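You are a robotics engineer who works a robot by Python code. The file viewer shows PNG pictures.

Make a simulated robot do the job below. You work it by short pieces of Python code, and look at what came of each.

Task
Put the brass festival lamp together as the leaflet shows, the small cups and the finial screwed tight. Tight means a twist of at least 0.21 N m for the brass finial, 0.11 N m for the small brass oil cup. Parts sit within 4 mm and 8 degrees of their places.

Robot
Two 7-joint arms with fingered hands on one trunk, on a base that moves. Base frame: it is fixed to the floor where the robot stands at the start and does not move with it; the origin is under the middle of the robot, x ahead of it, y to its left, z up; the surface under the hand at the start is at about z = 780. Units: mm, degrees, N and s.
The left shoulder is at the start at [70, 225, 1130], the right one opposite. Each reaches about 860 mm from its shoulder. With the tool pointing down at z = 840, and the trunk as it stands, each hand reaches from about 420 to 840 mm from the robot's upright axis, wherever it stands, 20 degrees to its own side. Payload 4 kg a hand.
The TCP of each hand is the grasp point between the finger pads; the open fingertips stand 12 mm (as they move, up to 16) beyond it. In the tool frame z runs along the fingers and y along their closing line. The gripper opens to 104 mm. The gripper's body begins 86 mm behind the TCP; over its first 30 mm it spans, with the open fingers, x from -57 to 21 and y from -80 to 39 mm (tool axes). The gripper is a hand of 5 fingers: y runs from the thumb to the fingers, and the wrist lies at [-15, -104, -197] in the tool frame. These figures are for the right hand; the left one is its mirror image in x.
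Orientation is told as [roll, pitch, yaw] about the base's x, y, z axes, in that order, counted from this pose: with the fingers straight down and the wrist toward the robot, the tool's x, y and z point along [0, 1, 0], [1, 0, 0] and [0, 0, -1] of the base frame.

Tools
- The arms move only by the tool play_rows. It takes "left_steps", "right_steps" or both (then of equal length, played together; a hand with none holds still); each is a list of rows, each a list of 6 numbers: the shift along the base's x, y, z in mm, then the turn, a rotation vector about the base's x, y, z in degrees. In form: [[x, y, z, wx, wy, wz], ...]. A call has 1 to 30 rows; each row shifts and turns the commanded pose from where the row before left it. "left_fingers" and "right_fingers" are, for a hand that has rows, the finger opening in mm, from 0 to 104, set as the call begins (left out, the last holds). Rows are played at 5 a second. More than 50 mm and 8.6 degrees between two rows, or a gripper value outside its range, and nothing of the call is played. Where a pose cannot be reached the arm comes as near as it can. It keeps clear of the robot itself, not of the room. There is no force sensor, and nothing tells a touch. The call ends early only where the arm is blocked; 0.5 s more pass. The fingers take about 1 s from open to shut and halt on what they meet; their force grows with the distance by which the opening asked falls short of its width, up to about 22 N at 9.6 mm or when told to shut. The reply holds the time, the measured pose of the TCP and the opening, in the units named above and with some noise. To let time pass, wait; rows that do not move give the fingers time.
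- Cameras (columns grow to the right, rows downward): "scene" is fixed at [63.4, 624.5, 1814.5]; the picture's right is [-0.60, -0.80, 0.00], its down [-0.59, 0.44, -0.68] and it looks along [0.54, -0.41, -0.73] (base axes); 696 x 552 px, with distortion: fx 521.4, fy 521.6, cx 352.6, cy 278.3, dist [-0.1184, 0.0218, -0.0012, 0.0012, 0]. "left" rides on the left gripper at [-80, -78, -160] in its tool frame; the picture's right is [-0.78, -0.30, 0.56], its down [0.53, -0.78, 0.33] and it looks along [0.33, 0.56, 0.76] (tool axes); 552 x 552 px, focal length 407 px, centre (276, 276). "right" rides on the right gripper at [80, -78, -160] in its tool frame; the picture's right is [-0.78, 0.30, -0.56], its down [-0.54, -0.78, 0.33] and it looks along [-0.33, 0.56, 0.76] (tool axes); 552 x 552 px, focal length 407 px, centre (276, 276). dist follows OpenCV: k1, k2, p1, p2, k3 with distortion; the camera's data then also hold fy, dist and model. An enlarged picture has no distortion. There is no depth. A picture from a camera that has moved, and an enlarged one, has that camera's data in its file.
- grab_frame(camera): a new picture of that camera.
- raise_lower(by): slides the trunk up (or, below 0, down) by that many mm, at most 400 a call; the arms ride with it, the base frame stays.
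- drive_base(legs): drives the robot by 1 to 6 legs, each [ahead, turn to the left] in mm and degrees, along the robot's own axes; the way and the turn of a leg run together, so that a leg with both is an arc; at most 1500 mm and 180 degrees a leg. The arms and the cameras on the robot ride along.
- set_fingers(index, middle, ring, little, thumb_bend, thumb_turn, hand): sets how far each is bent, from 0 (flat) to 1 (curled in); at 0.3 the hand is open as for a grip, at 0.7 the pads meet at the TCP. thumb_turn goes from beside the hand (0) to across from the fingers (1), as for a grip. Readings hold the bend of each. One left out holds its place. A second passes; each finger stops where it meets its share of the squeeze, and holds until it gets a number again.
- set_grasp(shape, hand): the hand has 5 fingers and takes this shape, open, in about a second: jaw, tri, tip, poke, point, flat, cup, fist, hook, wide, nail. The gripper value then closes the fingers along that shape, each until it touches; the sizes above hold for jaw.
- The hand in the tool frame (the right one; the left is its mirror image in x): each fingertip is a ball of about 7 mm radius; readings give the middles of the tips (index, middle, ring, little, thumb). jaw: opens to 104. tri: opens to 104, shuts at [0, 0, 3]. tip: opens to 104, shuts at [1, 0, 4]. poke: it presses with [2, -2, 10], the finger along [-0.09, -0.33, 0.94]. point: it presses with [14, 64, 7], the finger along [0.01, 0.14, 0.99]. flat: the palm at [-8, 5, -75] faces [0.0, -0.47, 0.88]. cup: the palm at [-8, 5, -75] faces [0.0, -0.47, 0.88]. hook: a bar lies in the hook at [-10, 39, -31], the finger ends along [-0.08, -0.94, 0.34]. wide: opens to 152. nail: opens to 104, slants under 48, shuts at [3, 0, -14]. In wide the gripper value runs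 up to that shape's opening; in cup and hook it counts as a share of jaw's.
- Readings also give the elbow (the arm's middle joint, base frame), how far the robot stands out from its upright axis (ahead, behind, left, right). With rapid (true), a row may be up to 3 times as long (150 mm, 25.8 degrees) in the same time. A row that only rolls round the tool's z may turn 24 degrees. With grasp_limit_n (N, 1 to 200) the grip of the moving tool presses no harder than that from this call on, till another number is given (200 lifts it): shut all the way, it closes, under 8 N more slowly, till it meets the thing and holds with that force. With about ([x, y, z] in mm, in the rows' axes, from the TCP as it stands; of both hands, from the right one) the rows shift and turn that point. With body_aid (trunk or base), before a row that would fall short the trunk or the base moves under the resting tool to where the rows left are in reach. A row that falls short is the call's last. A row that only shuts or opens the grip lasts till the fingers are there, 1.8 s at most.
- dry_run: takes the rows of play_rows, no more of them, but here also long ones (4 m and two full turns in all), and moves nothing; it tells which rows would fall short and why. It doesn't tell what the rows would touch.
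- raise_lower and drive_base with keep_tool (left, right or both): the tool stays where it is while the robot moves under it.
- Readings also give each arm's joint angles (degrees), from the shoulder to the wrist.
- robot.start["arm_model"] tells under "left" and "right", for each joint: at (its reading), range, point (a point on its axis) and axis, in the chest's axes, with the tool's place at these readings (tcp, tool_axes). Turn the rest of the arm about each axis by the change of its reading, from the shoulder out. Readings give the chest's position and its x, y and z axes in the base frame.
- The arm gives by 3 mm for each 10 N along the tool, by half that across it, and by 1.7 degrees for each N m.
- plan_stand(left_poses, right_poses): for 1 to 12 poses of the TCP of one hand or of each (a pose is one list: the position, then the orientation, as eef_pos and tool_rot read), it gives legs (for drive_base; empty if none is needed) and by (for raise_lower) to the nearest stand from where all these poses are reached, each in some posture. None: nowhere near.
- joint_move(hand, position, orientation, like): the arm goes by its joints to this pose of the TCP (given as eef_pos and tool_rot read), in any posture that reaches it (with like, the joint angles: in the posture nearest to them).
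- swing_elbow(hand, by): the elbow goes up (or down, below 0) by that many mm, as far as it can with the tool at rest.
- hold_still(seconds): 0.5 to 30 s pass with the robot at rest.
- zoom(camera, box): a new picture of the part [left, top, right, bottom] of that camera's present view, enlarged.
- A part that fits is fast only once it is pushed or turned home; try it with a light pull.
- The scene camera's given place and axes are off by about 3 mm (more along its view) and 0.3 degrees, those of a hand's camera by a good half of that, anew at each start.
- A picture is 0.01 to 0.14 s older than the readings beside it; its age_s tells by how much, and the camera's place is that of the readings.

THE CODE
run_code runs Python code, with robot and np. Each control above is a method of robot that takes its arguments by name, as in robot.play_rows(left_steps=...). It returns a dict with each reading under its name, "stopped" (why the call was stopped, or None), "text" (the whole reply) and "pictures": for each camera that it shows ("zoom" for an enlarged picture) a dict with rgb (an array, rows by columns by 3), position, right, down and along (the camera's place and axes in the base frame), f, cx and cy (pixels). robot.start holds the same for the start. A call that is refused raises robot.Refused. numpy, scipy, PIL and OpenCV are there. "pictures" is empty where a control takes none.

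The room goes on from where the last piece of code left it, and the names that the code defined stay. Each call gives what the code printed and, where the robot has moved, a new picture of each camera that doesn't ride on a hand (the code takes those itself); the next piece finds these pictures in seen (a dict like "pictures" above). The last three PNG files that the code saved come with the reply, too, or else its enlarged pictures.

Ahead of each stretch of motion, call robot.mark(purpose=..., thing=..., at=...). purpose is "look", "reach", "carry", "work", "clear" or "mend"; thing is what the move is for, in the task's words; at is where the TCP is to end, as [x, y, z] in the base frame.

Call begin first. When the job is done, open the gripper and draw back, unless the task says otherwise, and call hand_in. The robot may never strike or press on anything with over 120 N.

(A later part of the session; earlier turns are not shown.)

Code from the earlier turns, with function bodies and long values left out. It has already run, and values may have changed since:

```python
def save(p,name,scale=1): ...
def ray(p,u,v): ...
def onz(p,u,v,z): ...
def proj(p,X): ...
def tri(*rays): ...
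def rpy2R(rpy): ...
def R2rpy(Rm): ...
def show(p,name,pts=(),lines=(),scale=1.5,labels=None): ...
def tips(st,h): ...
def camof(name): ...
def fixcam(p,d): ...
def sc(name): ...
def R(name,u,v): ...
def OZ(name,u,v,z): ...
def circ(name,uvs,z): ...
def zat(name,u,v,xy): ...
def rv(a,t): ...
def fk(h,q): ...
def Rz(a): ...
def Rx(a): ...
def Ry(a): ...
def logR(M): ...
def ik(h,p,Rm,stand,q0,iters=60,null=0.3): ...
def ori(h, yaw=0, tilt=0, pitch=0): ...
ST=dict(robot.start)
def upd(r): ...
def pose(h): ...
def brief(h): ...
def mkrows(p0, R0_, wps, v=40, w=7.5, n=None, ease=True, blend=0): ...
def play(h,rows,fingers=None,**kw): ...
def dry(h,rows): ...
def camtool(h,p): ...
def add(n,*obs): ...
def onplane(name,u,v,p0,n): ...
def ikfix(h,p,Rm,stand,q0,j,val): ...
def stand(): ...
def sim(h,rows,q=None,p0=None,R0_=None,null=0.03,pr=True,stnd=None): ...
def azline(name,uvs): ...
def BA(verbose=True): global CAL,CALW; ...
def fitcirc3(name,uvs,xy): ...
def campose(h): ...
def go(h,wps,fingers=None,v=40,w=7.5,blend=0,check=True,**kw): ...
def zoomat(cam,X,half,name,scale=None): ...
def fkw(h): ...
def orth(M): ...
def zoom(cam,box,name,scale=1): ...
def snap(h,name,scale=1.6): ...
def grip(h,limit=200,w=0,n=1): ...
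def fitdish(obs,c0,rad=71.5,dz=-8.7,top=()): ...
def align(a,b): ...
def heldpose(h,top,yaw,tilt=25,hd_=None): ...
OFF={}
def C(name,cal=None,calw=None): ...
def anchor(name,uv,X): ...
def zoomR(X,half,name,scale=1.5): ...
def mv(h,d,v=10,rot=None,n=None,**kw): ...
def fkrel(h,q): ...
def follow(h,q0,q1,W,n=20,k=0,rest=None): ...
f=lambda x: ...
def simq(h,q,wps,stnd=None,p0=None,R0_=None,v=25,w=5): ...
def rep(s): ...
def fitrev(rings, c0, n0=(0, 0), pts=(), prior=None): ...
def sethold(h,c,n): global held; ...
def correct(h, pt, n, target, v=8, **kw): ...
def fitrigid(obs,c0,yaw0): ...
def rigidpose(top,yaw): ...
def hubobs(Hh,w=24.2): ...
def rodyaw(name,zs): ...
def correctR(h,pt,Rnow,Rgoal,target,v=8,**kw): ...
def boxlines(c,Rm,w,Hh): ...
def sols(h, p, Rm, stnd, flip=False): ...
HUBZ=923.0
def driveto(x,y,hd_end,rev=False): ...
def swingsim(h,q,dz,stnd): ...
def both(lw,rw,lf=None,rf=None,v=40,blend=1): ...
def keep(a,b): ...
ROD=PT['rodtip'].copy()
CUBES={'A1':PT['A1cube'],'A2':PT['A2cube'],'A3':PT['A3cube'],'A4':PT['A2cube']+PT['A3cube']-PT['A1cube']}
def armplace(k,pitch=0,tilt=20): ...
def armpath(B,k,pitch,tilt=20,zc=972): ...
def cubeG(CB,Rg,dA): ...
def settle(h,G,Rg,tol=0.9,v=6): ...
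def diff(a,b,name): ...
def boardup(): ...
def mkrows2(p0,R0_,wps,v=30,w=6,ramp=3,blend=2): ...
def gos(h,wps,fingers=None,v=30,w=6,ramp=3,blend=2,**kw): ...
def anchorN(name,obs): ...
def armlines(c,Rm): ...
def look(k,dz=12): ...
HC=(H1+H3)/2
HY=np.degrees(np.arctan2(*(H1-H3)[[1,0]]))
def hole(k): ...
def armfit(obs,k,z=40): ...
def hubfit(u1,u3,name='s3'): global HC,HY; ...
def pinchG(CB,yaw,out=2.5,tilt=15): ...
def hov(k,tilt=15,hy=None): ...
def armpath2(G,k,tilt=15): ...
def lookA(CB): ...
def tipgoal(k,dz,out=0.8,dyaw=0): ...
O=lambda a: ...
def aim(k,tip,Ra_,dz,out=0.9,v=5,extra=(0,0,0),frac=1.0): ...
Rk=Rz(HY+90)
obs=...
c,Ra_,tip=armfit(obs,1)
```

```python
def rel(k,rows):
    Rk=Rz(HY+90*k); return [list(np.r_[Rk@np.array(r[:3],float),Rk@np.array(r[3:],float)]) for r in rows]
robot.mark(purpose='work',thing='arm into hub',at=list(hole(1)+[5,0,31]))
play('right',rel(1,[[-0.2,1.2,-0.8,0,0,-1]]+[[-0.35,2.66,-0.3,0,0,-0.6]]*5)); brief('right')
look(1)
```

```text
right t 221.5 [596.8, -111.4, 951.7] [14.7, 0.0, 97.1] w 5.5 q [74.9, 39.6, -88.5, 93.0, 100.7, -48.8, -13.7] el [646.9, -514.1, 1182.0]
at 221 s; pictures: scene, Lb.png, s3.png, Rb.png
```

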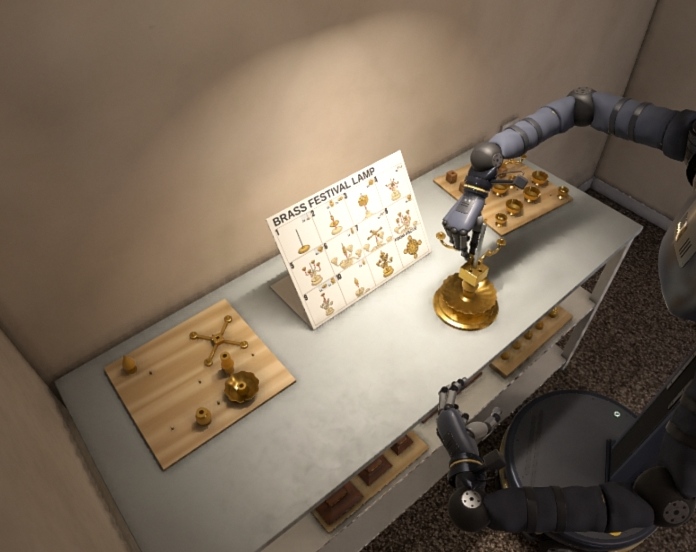

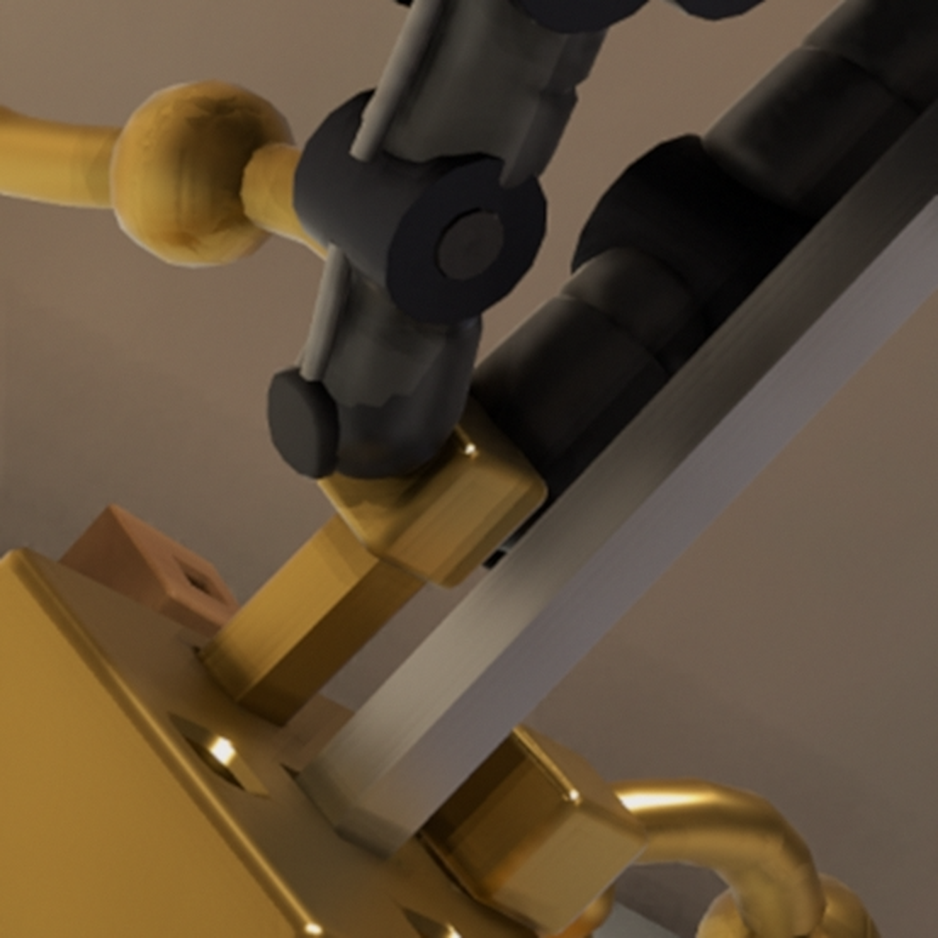

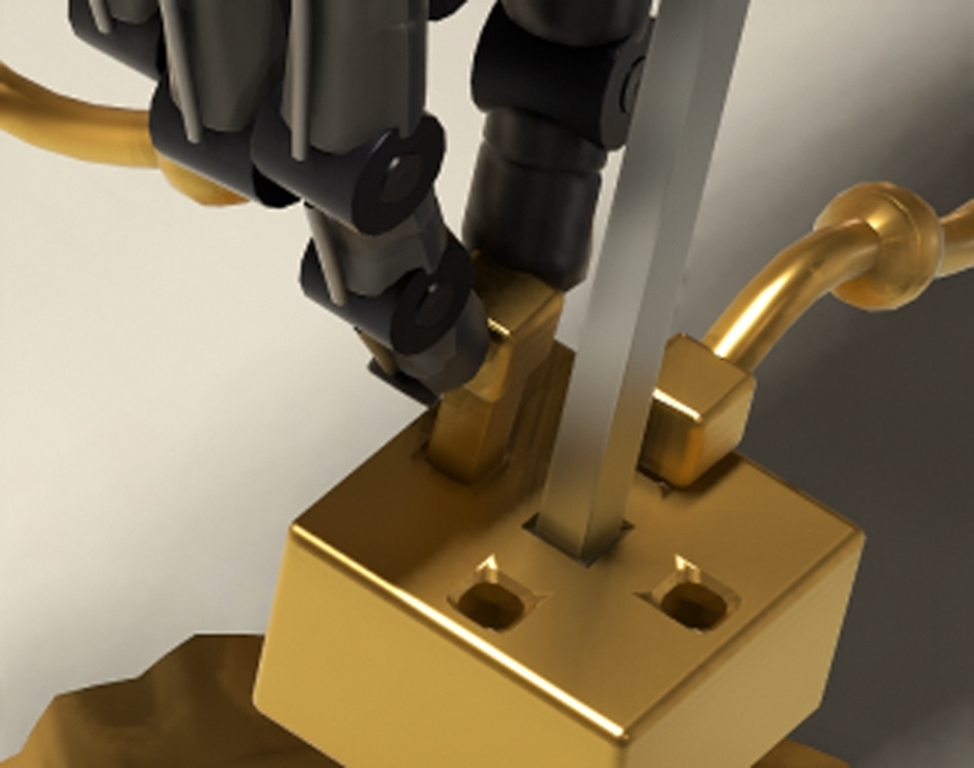

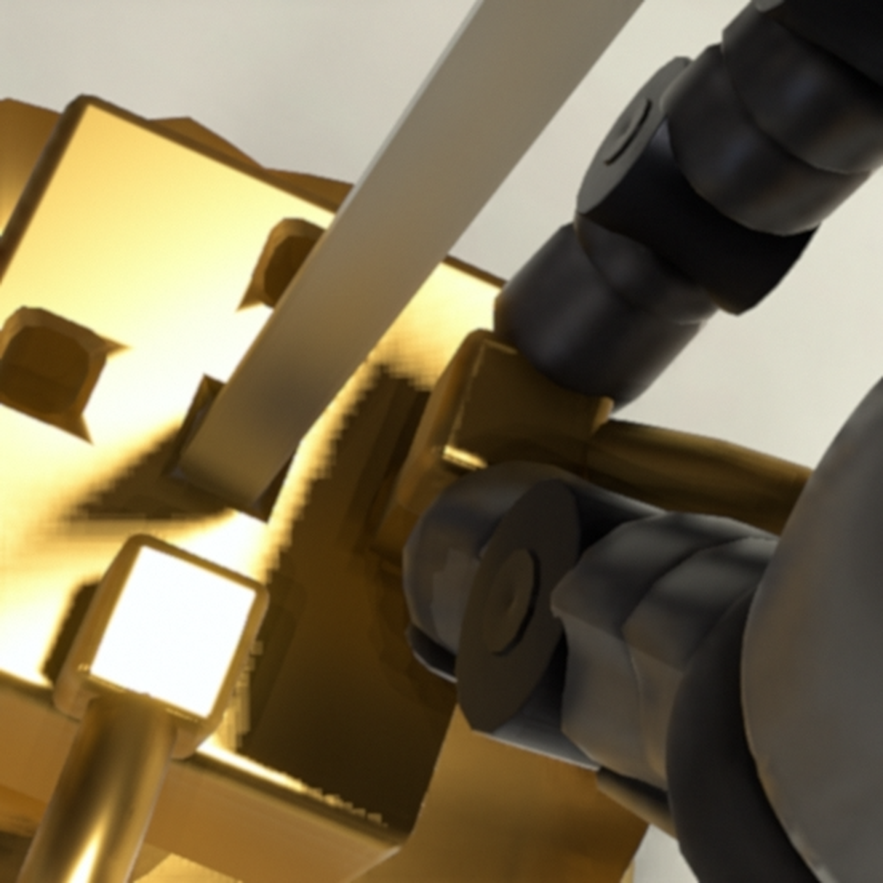

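```python
OFF['s3']=np.array([0,-0.3,0.2])
anchorN('Lb',[((217,752),hole(2))])
anchorN('Rb',[((44,364),hole(3))])
obs=[('s3',(496,402),'b++'),('s3',(506,332),'t++'),('s3',(561,290),'t-+'),
('Lb',(381,556),'b++'),('Lb',(319,487),'b+-'),('Lb',(449,588),'b-+'),('Lb',(470,449),'t++'),('Lb',(548,489),'t-+'),
('Rb',(481,329),'t++'),('Rb',(448,452),'t-+'),('Rb',(613,399),'t+-')]
c,Ra_,tip=armfit(obs,1)
Rk=Rz(HY+90)
for n,o in [('t++',[('s3',506,332),('Lb',470,449),('Rb',481,329)]),('t-+',[('s3',561,290),('Lb',548,489),('Rb',448,452)])]:
    X,r=tri(*[R(*x) for x in o]); print(n,(Rk.T@(X-hole(1))).round(1),r)
```

```text
Lb off [1.3 1.  1.4] spread 0.0
Rb off [-0.2  0.6  0.2] spread 0.0
at [ 592.61 -113.22  950.26] rpy [ 5.94  0.96 97.33] res [ 0.5 -0.  -0.   0.7  0.   0.3  0.2 -0.8 -1.  -0.7  1.  -0.3 -0.5 -0.5 -0.6 -0.5  0.   0.6 -1.1  0.6 -0.9 -0.1]
top rel [-0.2 -0.4 27.3] tip rel [ -0.8   3.5 -10. ] rpy rel [ 5.9  1.  -1.2]
t++ [ 5.1  5.  27.9] [0.59, 0.68, 0.37]
t-+ [-5.2  5.  28.1] [0.09, 0.93, 0.91]
at 221 s; pictures: none, as the robot has not moved
```

```python
robot.mark(purpose='work',thing='arm into hub',at=[596.8,-111.4,933])
play('right',[[0,0,-2,0,0,0]]+[[0,0,-3,0,0,0]]*5+[[0,0,-2,0,0,0]],fingers=0,grasp_limit_n=16); brief('right'); print(ST['right_fingertips'])
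look(1,6)
```

```text
right t 223.2 [598.3, -112.6, 933.6] [14.7, -0.1, 97.0] w 5.8 q [73.1, 39.1, -88.7, 91.8, 99.9, -47.5, -14.8] el [643.8, -511.2, 1177.0]
[[0.9, 9.2, 4.8], [-7.5, -3.4, -58.6], [-25.8, -4.7, -65.2], [-37.8, -6.6, -71.0], [-0.5, -11.5, 2.9]]
at 223 s; pictures: scene, Lb.png, s3.png, Rb.png
```

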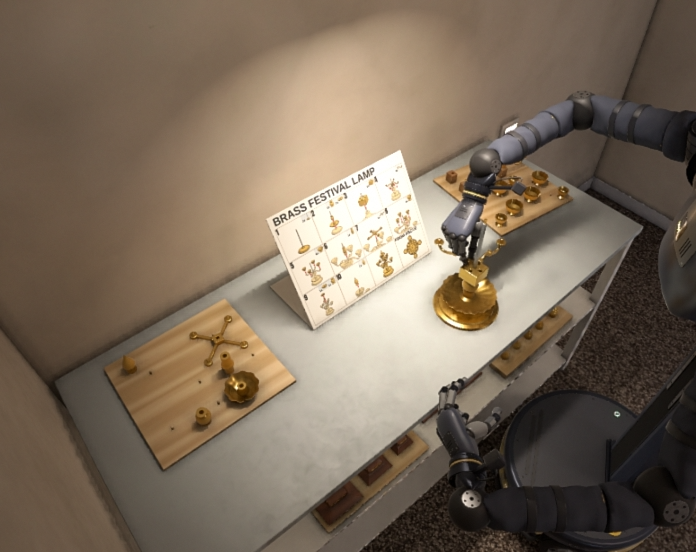

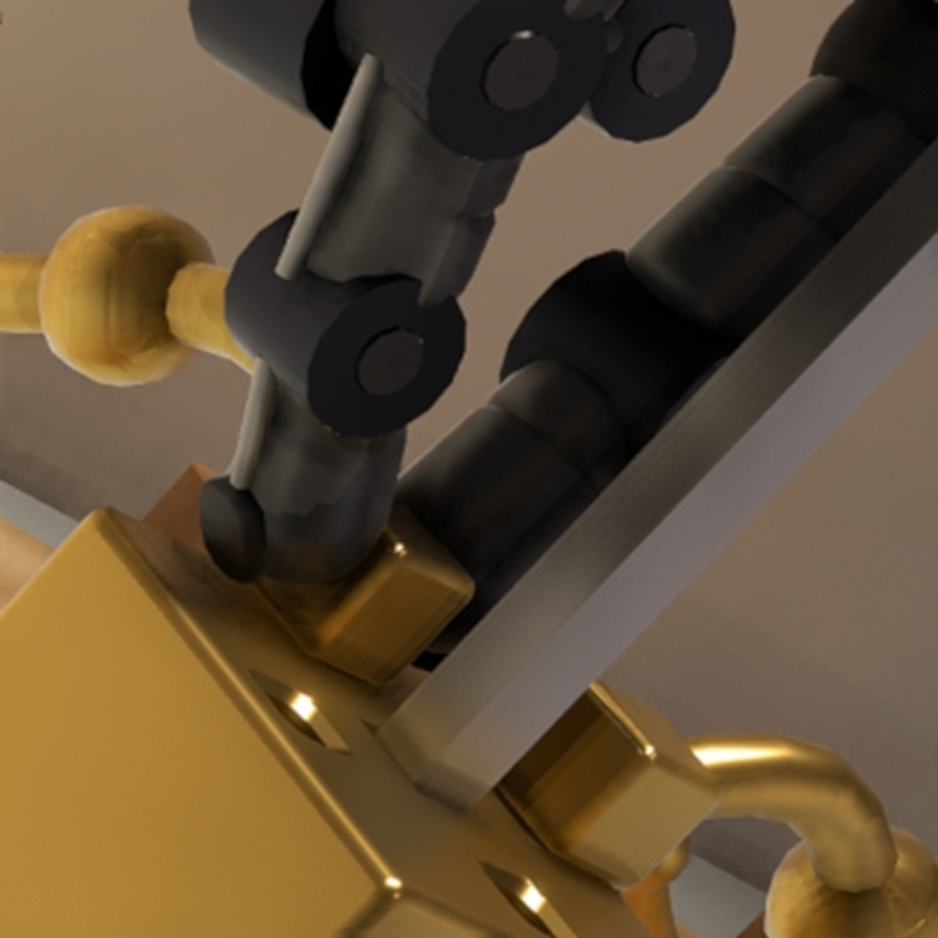

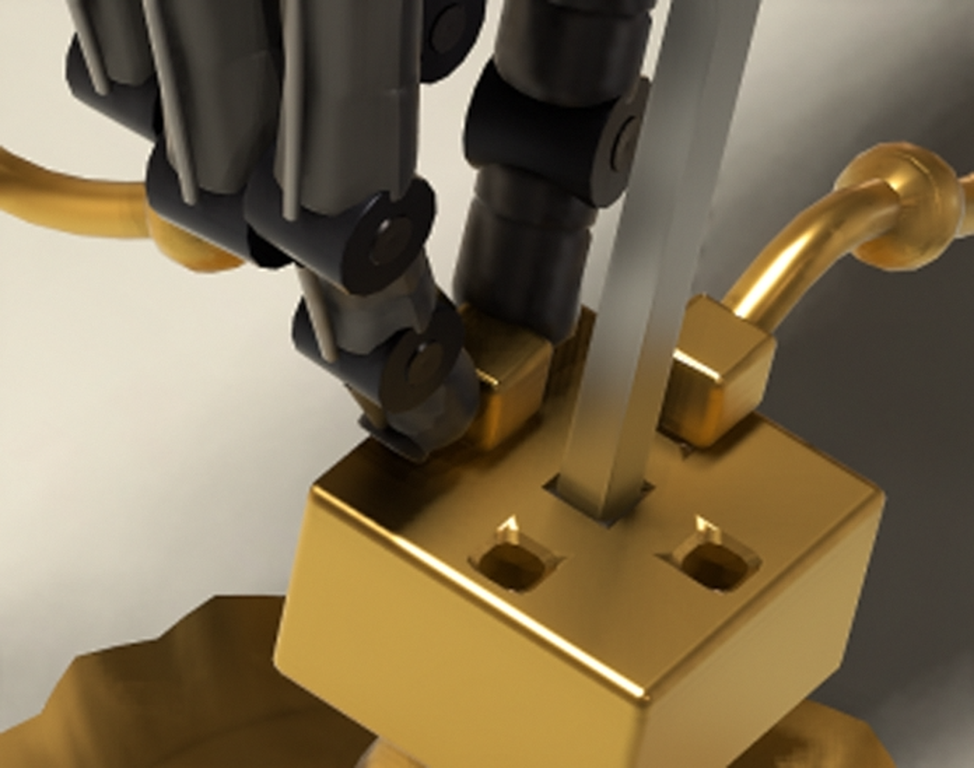

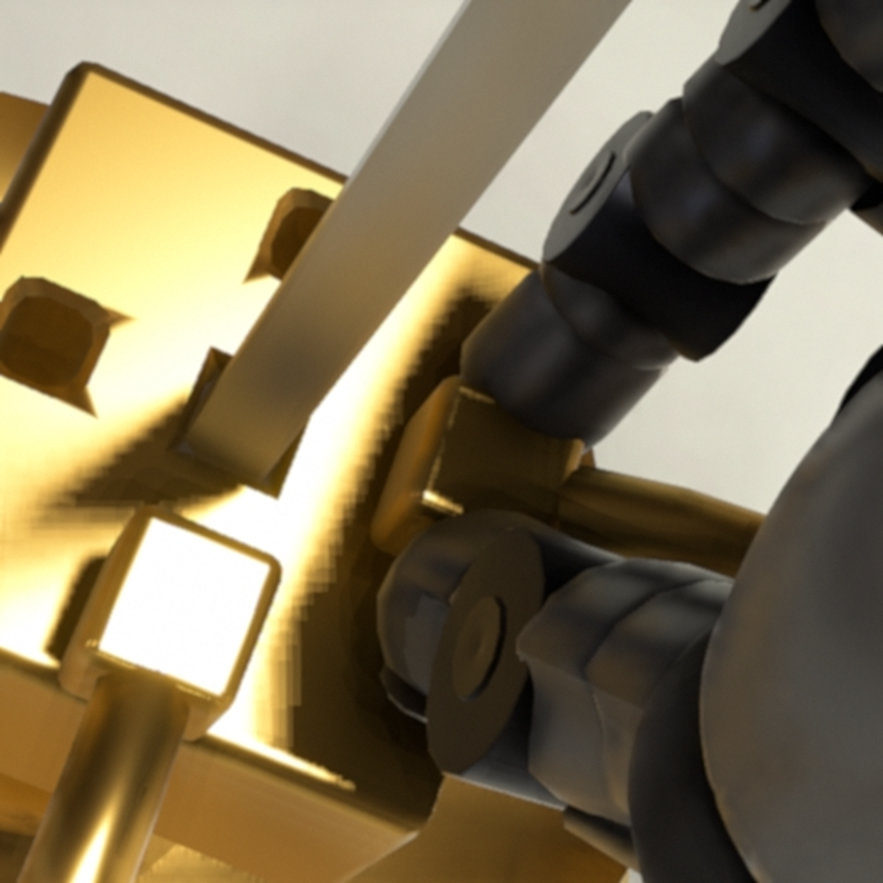

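```python
hubfit((481,420) if False else (481,421),(714,564))
anchorN('Lb',[((299,711),hole(2)),((530,902),hole(3))])
print(tri(R('s3',495,384),R('Lb',399,548)),tri(R('s3',718,379),R('Lb',649,751)))
```

```text
hub [ 575.4 -115.2  923. ] 8.5 16.9
Lb off [0.7 0.6 0.2] spread 0.0
(array([ 588.73, -109.37,  934.1 ]), [0.11, 0.11]) (array([ 573.31, -130.78,  934.29]), [0.01, 0.01])
at 223 s; pictures: none, as the robot has not moved
```

```python
q0=np.array(ST['right_joint angles']); st=stand(); P,Rm=pose('right')
def armpath3(G,k,hy,tilt=15):
    a=hy+90*k; d=Rz(a-90)@[1,0,0]; up=np.r_[ROD[:2],HUBZ+46]+35*d; Rp=ori('right',a,tilt,0); O=lambda a:ori('right',a,tilt,0)
    w=[(G+[0,0,36],O(-3.2)),(G+[-10,10,85],O(-3.2))]
    if k==2: w+=[([780,-350,985],O(50)),([700,-220,1005],O(105)),([650,-85,1005],O(155)),(up+[15,22,14],O(a-6))]
    if k==3: w+=[([780,-400,985],O(60)),([660,-330,1005],O(130)),([545,-290,1010],O(200)),([490,-190,1005],O(252)),(up+[-25,-10,14],O(a-4))]
    return w+[(up,Rp),(up-14*d+[0,0,-14],Rp),(up-14*d+[0,0,-36],Rp)]
for hy in(1.5,):
 for k,A in[(2,'A4'),(3,'A2')]:
  for dz in(0,30,60):
   for el in(-40,0,30,60):
    G,Rg=pinchG(CUBES[A],-3.2); s_=(st[0],st[1],st[2],st[3]+dz)
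    qa=swingsim('right',q0,el,s_)
    s1=simq('right',qa,[(P+[30,-10,40],Rm),(G+[-25,25,70],Rg),(G,Rg)],stnd=s_)
    s2=simq('right',s1['q'],armpath3(G,k,hy),stnd=s_)
    print(k,A,dz,el,'pick',s1['q'].round(),round(s1['err']),round(s1['j6']),'|',s2['q'].round(),s2['mg'].round(),round(s2['err']),round(s2['j6']))
```

```text
2 A4 0 -40 pick [ 43.  81. -80.  70.  85. -14.  39.] 0 14 | [  73.    3.  -80.   46.  104. -106.  -97.] [90. 19. 67. 28. 53.  6. 75.] 0 14
2 A4 0 0 pick [  60.   81. -100.   70.   88.  -11.   40.] 0 11 | [  77.    4.  -90.   46.  114. -102.  -99.] [87. 19. 47. 28. 43.  8. 73.] 0 11
2 A4 0 30 pick [  73.   81. -116.   70.   91.   -9.   40.] 0 9 | [  80.    4.  -99.   46.  122.  -99. -100.] [81. 19. 31. 28. 35. 10. 72.] 0 9
2 A4 0 60 pick [  87.   79. -135.   70.   97.   -6.   39.] 0 6 | [  84.    3. -109.   46.  132.  -95. -103.] [60. 19.  9. 28. 24. 13. 69.] 0 6
2 A4 30 -40 pick [ 40.  78. -80.  66.  89. -11.  35.] 0 11 | [  71.    2.  -81.   42.  103. -104. -101.] [92. 17. 66. 24. 53.  7. 71.] 0 11
2 A4 30 0 pick [  56.   78. -101.   66.   95.   -7.   34.] 0 7 | [  75.    2.  -93.   42.  114. -100. -102.] [89. 17. 45. 24. 42. 10. 70.] 0 7
2 A4 30 30 pick [  67.   77. -117.   66.  104.   -5.   29.] 0 5 | [  80.    1. -106.   42.  127.  -96. -105.] [72. 17. 18. 24. 29. 13. 67.] 0 5
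2 A4 30 60 pick [  90.   70. -153.   66.   80.    6.   68.] 0 5 | [  95.  -17. -172.   42.   14.   87.   52.] [ 35.   6. -43.  24.  84.  17.  95.] 0 0
2 A4 60 -40 pick [ 37.  73. -78.  60.  98.  -9.  25.] 0 9 | [  69.   -0.  -85.   36.  104. -102. -105.] [94. 13. 62. 15. 52.  9. 65.] 0 9
2 A4 60 0 pick [ 46.  73. -92.  60. 108.  -6.  20.] 0 6 | [  73.   -1.  -98.   36.  116.  -98. -106.] [91. 13. 39. 15. 40. 11. 64.] 0 6
2 A4 60 30 pick [  75.   69. -138.   60.   72.    6.   74.] 0 3 | [  89.  -17. -173.   36.   13.   87.   52.] [ 43.   6. -35.  15.  92.  15.  95.] 0 0
2 A4 60 60 pick [  71.   70. -131.   60.   58.    4.   84.] 0 1 | [  89.  -14. -166.   36.    6.   87.   54.] [ 43.   7. -32.  15. 106.  16.  83.] 0 0
3 A2 0 -40 pick [ 46.  68. -72.  76.  47. -32.  74.] 0 32 | [  75.    1.  -95.   76.   77. -122. -155.] [ 93.  24.  52.  41.  46. -14.  17.] 0 32
3 A2 0 0 pick [ 60.  68. -92.  76.  47. -28.  81.] 0 28 | [  80.    0. -102.   76.   85. -116. -154.] [87. 23. 45. 41. 40. -7. 18.] 0 28
3 A2 0 30 pick [  71.   68. -107.   76.   47.  -25.   88.] 0 25 | [  85.   -1. -108.   76.   91. -111. -154.] [81. 22. 39. 41. 35. -1. 18.] 0 25
3 A2 0 60 pick [  82.   66. -124.   76.   44.  -21.   97.] 0 21 | [  91.   -3. -116.   76.   98. -105. -154.] [65. 20. 18. 41. 28.  7. 18.] 0 21
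3 A2 30 -40 pick [ 43.  64. -70.  72.  45. -29.  74.] 0 29 | [  73.   -0.  -97.   73.   76. -118. -156.] [ 95.  23.  50.  42.  47. -12.  16.] 0 29
3 A2 30 0 pick [ 56.  65. -90.  72.  45. -25.  83.] 0 25 | [  78.   -1. -104.   73.   83. -113. -155.] [89. 22. 43. 42. 41. -4. 17.] 0 25
3 A2 30 30 pick [  65.   65. -104.   72.   43.  -22.   91.] 0 22 | [  82.   -2. -110.   73.   89. -108. -155.] [84. 21. 37. 42. 36.  2. 17.] 0 22
3 A2 30 60 pick [  74.   63. -119.   72.   40.  -19.  100.] 0 17 | [  87.   -4. -117.   73.   96. -103. -155.] [70. 19. 18. 42. 29.  8. 17.] 0 19
3 A2 60 -40 pick [ 39.  61. -68.  66.  43. -27.  73.] 0 27 | [  71.   -1. -100.   70.   74. -115. -157.] [97. 22. 47. 44. 48. -9. 15.] 0 27
3 A2 60 0 pick [ 51.  62. -87.  66.  43. -22.  83.] 0 22 | [  75.   -2. -106.   70.   81. -110. -156.] [92. 21. 41. 44. 41. -2. 16.] 0 22
3 A2 60 30 pick [  59.   62. -100.   66.   41.  -20.   92.] 0 20 | [  79.   -3. -112.   70.   87. -106. -156.] [87. 20. 35. 44. 36.  4. 16.] 0 20
3 A2 60 60 pick [  66.   61. -112.   66.   37.  -17.  101.] 0 12 | [  83.   -5. -118.   70.   93. -102. -156.] [75. 18. 19. 44. 31.  9. 16.] 0 16
at 223 s; pictures: none, as the robot has not moved
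```

```python
P,Rm=pose('right'); ab=np.r_[HC[:2],P[2]]; d=ab+Rz(-7.5)@(P-ab)-P; print(d)
robot.mark(purpose='work',thing='square the hub',at=list(P+d))
mv('right',d+[0,-0.5,1.0],rot=[0,0,-7.5],n=3)
look(1,6)
```

```text
[ 0.14 -3.02  0.  ]
right t 224.3 [597.2, -115.9, 935.0] [14.5, 0.2, 89.6] w 4.3 q [75.4, 41.4, -92.3, 96.6, 93.4, -42.6, -1.8] el [644.6, -523.8, 1181.7]
at 224 s; pictures: scene, Lb.png, s3.png, Rb.png
```

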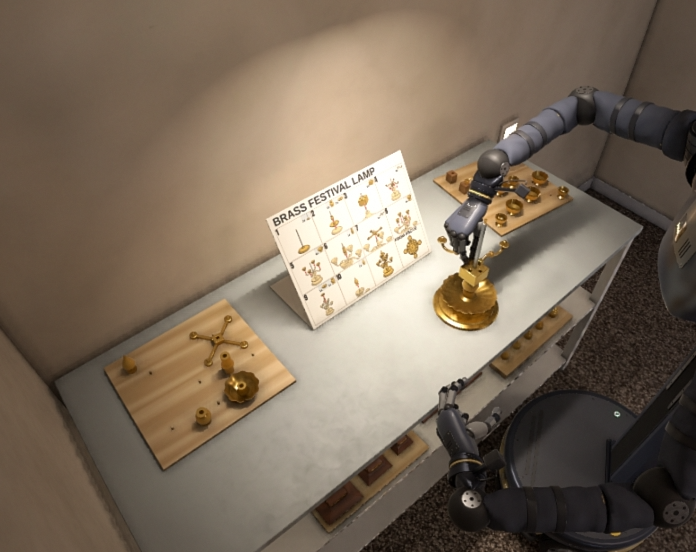

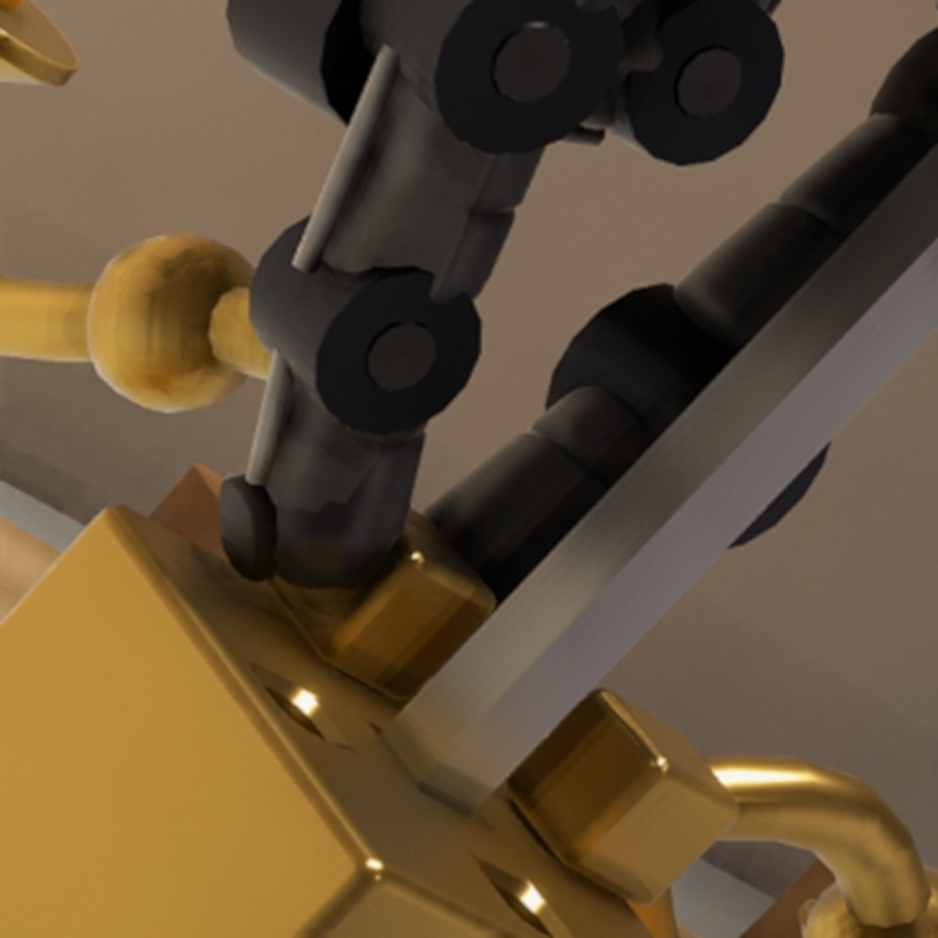

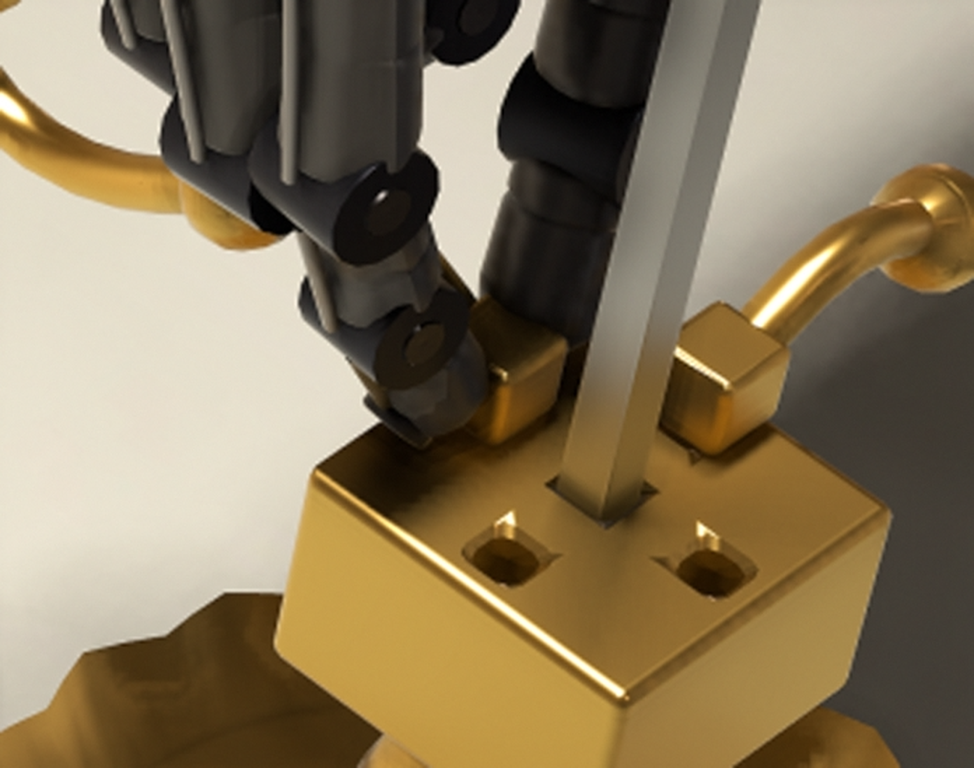

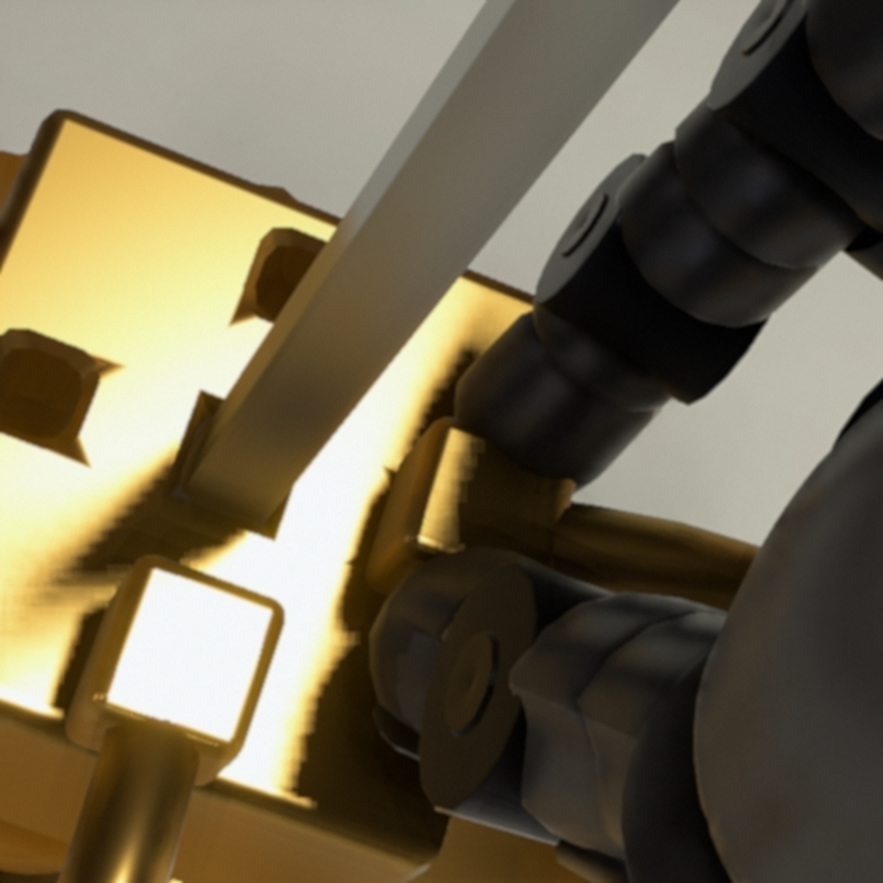

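```python
robot.mark(purpose='clear',thing='arm',at=list(pose('right')[0]+[6,0,25]))
play('right',[[0,0,0,0,0,0],[0.5,0,2,0,0,0]],fingers=24)
P,Rm=pose('right'); CB=CUBES['A4']; G,Rg=pinchG(CB,-3.3); G=G+[0.5,0,0]
robot.mark(purpose='reach',thing='arm',at=list(G))
wps=[(P+[7,0,28],Rm),(P+[60,-45,50],Rz(-15)@Rm),(G+[-35,50,75],Rz(5)@Rg),(G+[0,0,15],Rg)]
print(rep(simq('right',ST['right_joint angles'],wps)))
gos('right',wps,v=45,w=8,ramp=2)
lookA(CB)
```

```text
q [  65.   83. -103.   72.   86.  -14.   42.] margins [ 89.  56.  44.  36.  68.  70. 119.] err 0 minJ6 14 el_end [ 549. -739. 1220.] ymax -527 zmin 1194
right t 230.3 [896.4, -609.3, 848.2] [15.1, -0.1, -3.5] w 24.6 q [56.5, 82.9, -94.5, 72.2, 84.8, -13.8, 41.6] el [547.7, -738.2, 1217.3]
at 230 s; pictures: scene, Lb.png, s5.png, Rb.png
```

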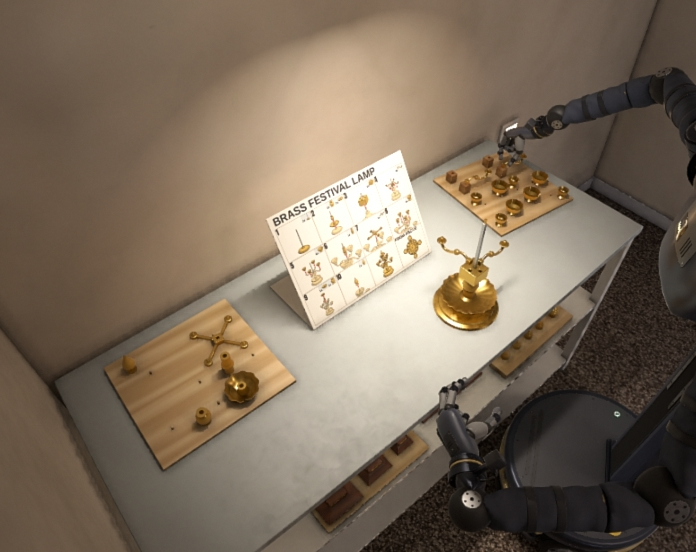

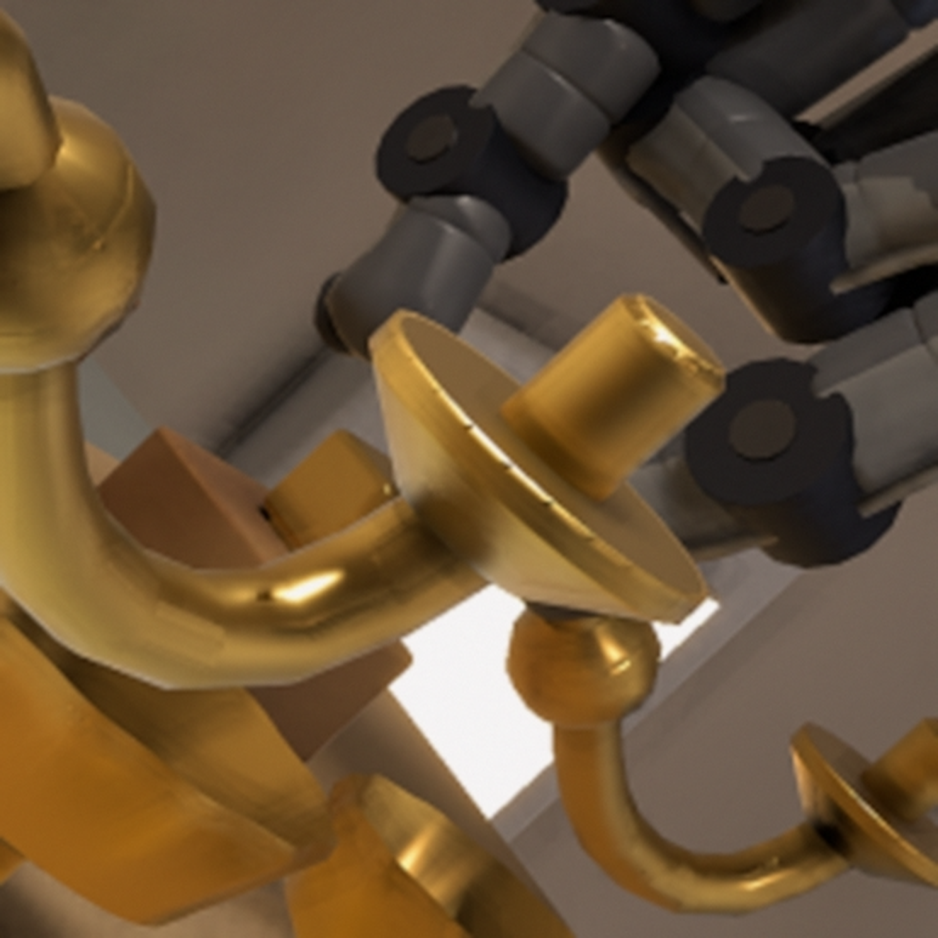

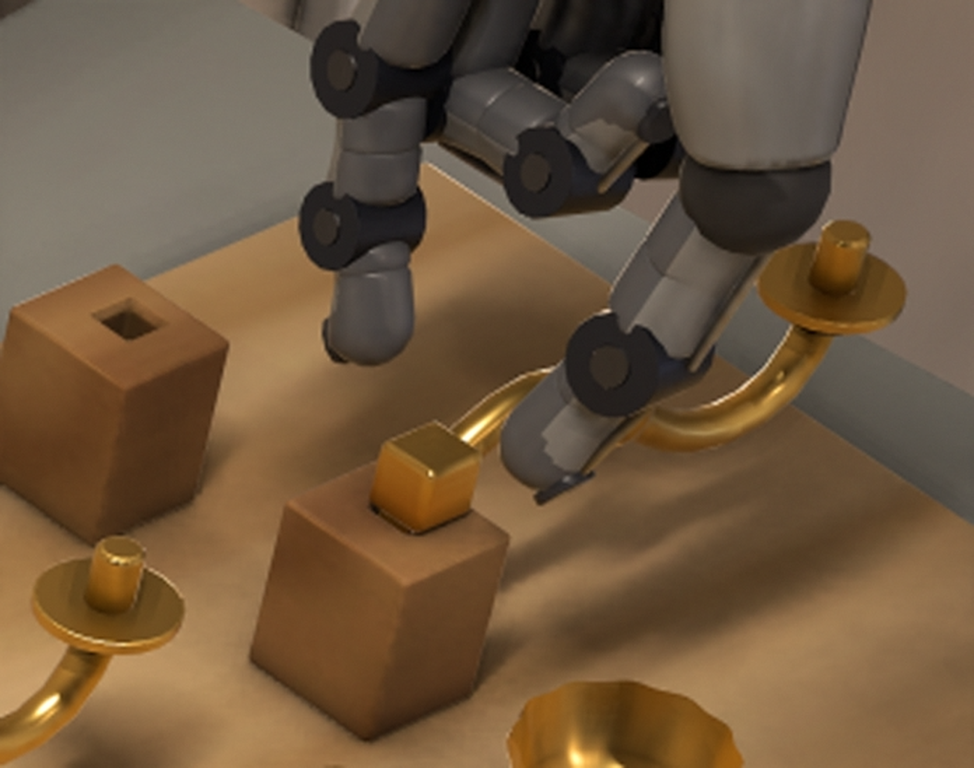

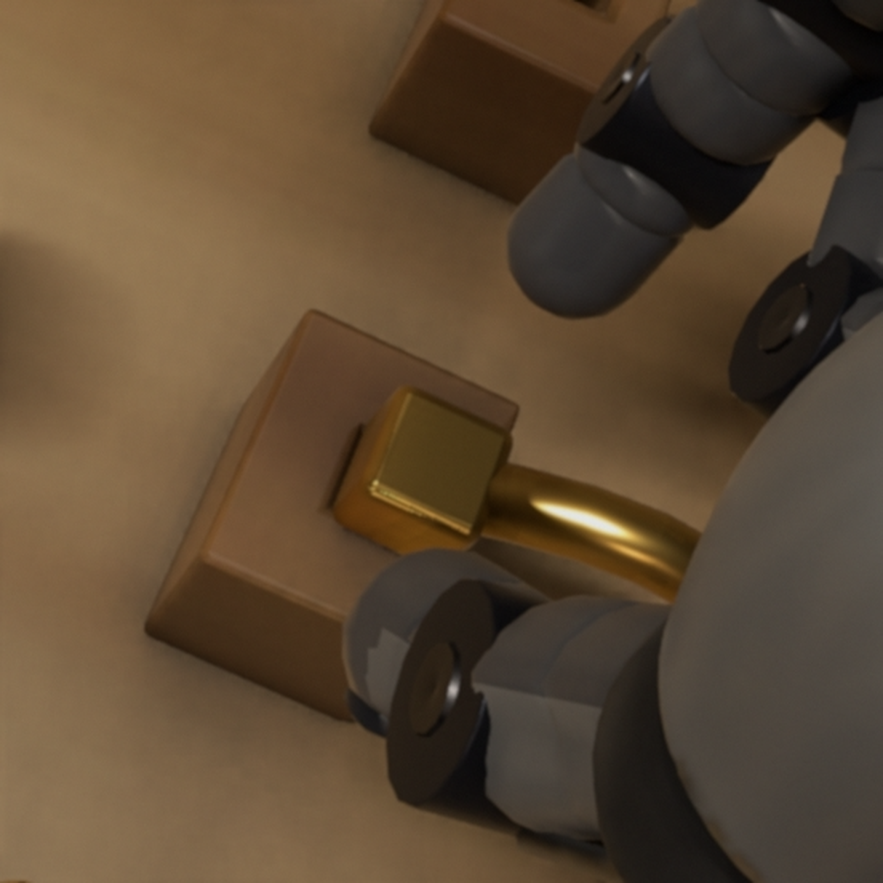

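```python
def pickoff(ucs,ucr,uis,uir,uts,utr):
    CB=OZ('s5',*ucs,833.6); anchorN('Rb',[(ucr,CB)])
    Ti,r1=tri(R('s5',*uis),R('Rb',*uir)); Tt,r2=tri(R('s5',*uts),R('Rb',*utr)); mid=(Ti+Tt)/2
    ft=np.array(ST['right_fingertips']); m=(ft[0,1]+ft[4,1])/2
    d=CB+Rz(-3.3)@[0.3+m,-2.6,-4.3]-mid; print(CB,r1,r2,'mid-CB',(mid-CB).round(1),'m',m,'shift',d.round(1)); return CB,d
CB,d=pickoff((430,446),(441,462),(373,326),(575,252),(541,448),(427,630))
assert np.abs(d[:2]).max()<3 and -17<d[2]<-11
mv('right',d,v=6)
grip('right',7.5,0,1)
zoomat('scene',CB+[0,-10,8],50,'s5',1.4); keep('s5','s5a'); zoomat('right',CB+[0,0,5],40,'Rc',1.6)
P,_=pose('right'); robot.mark(purpose='carry',thing='arm',at=list(P+[0,1.5,14]))
play('right',[[0,0.4,2,0,0,0],[0,0.4,4,0,0,0],[0,0.4,4,0,0,0],[0,0.3,4,0,0,0]]); brief('right')
zoomat('scene',CB+[0,-10,8],50,'s5',1.4); diff('s5a','s5','d1')
```

```text
Rb off [0.5 0.2 0.2] spread 0.0
[ 895.13 -605.    833.6 ] [0.43, 0.43] [0.51, 0.51] mid-CB [ 0.4 -3.  10.1] m 0.05000000000000071 shift [ -0.2   0.4 -14.4]
right t 231.4 [895.3, -609.0, 832.5] [15.1, -0.1, -3.5] w 24.6 q [55.0, 81.2, -95.0, 70.4, 85.2, -11.9, 41.8] el [551.9, -732.9, 1211.9]
right t 233.1 [895.3, -609.4, 832.5] [15.0, -0.1, -3.5] w 11.6 q [55.0, 81.2, -95.0, 70.3, 85.2, -11.9, 41.9] el [551.9, -732.9, 1211.9]
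[[1.0, 12.8, 3.4], [-8.9, -3.6, -52.7], [-25.1, -7.0, -61.1], [-36.2, -7.9, -67.1], [1.3, -13.0, 3.5]] [0.65, 0.97, 0.99, 1.0, 0.66, 1.0]
right t 234.3 [895.2, -607.5, 848.0] [15.1, -0.1, -3.5] w 11.6 q [56.1, 83.0, -94.0, 72.9, 82.0, -13.9, 44.4] el [545.9, -738.9, 1222.2]
at 234 s; pictures: scene, Rc.png, s5.png, d1.png
```

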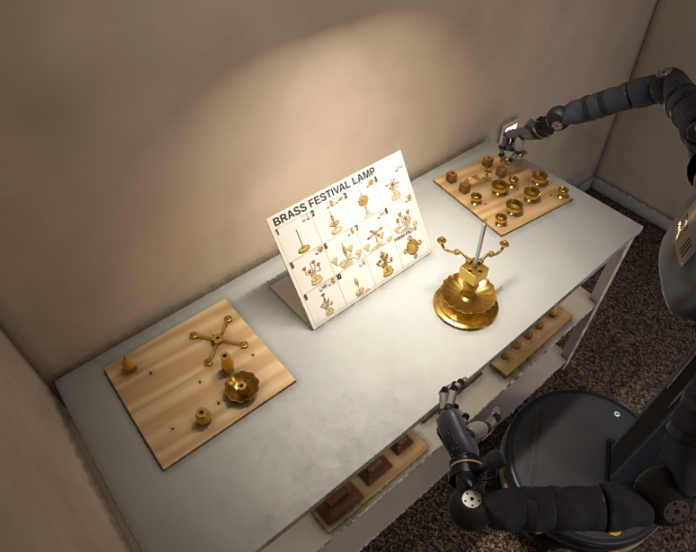

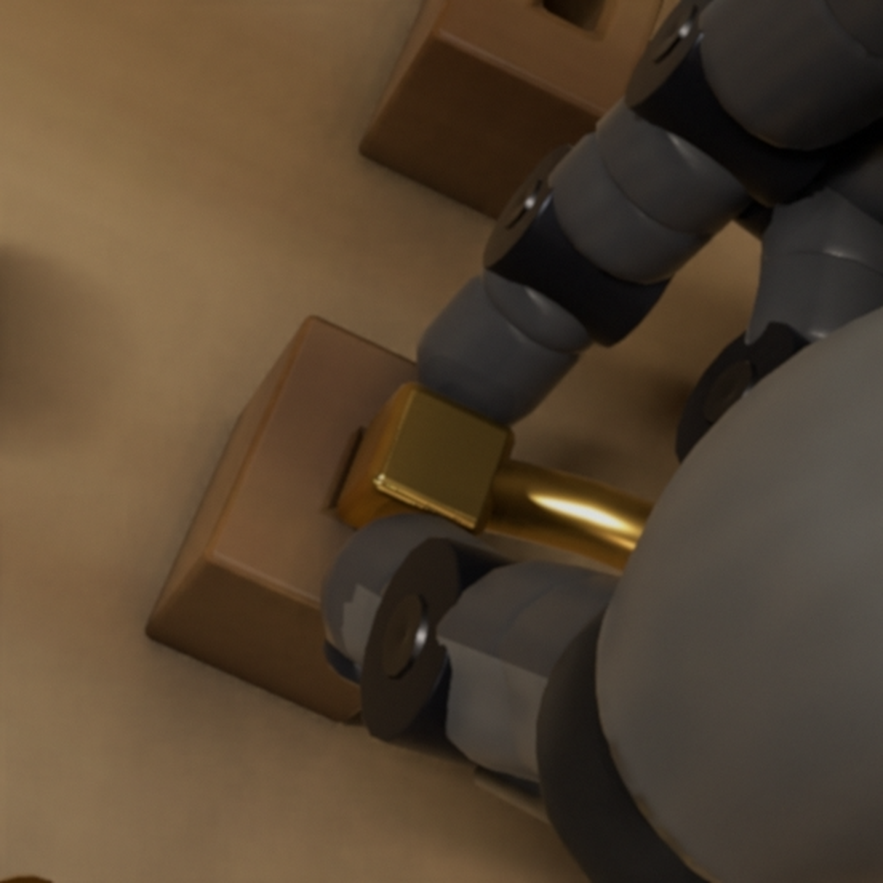

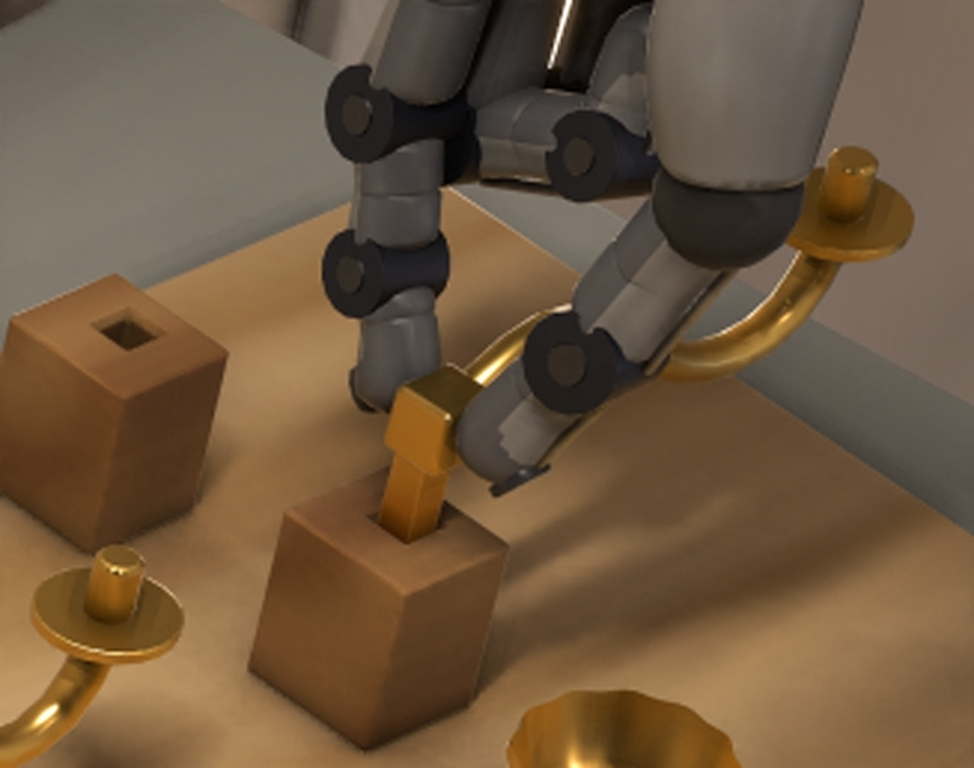

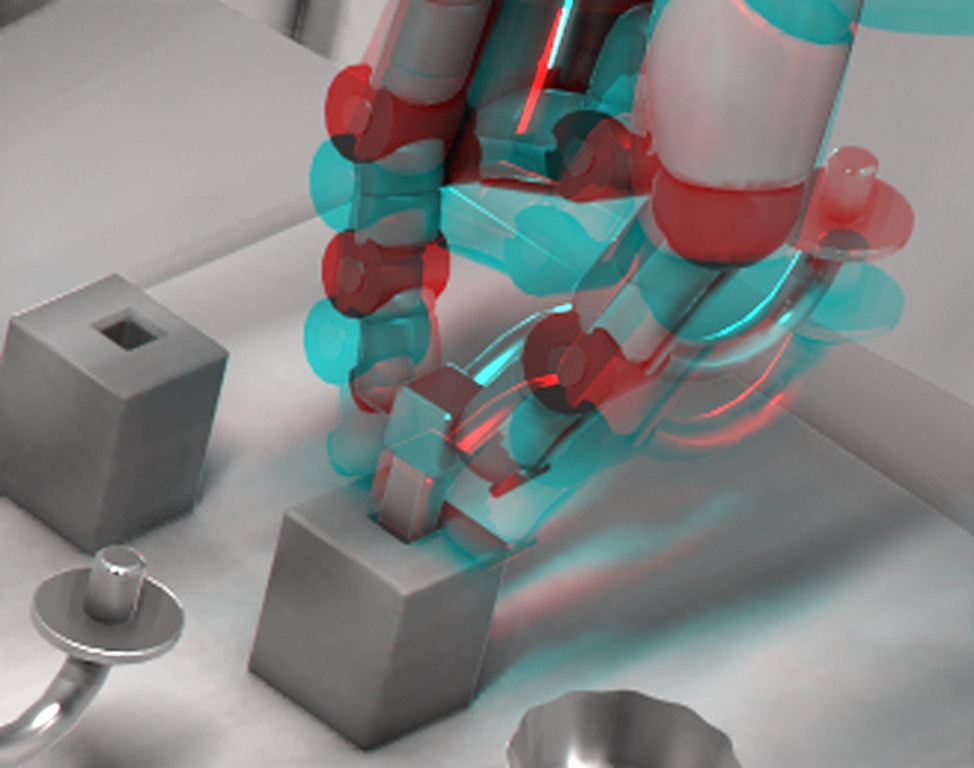

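```python
P,_=pose('right'); robot.mark(purpose='carry',thing='arm',at=list(P+[0,1,22]))
play('right',[[0,0.3,2,0,0,0],[0,0.3,2,0,0,0],[0,0,2,0,0,0],[0,0,3,0,0,0],[0,0,4,0,0,0],[0,0,4,0,0,0],[0,0,4,0,0,0]],fingers=0,grasp_limit_n=200); brief('right')
OFF.pop('Rb',None); OFF.pop('s2',None)
zoomat('right',CB+[0,0,20],40,'Rb',1.6); zoomat('scene',CB+[0,-25,20],60,'s2',1.4); zoomat('scene',hole(0)+[0,15,0],40,'s3',1.4)
```

```text
right t 236.9 [895.3, -606.5, 868.0] [15.2, -0.1, -3.5] w 9.3 q [57.5, 85.2, -92.3, 75.3, 82.1, -16.9, 43.7] el [541.3, -746.0, 1224.9]
at 237 s; pictures: scene, Rb.png, s2.png, s3.png
```

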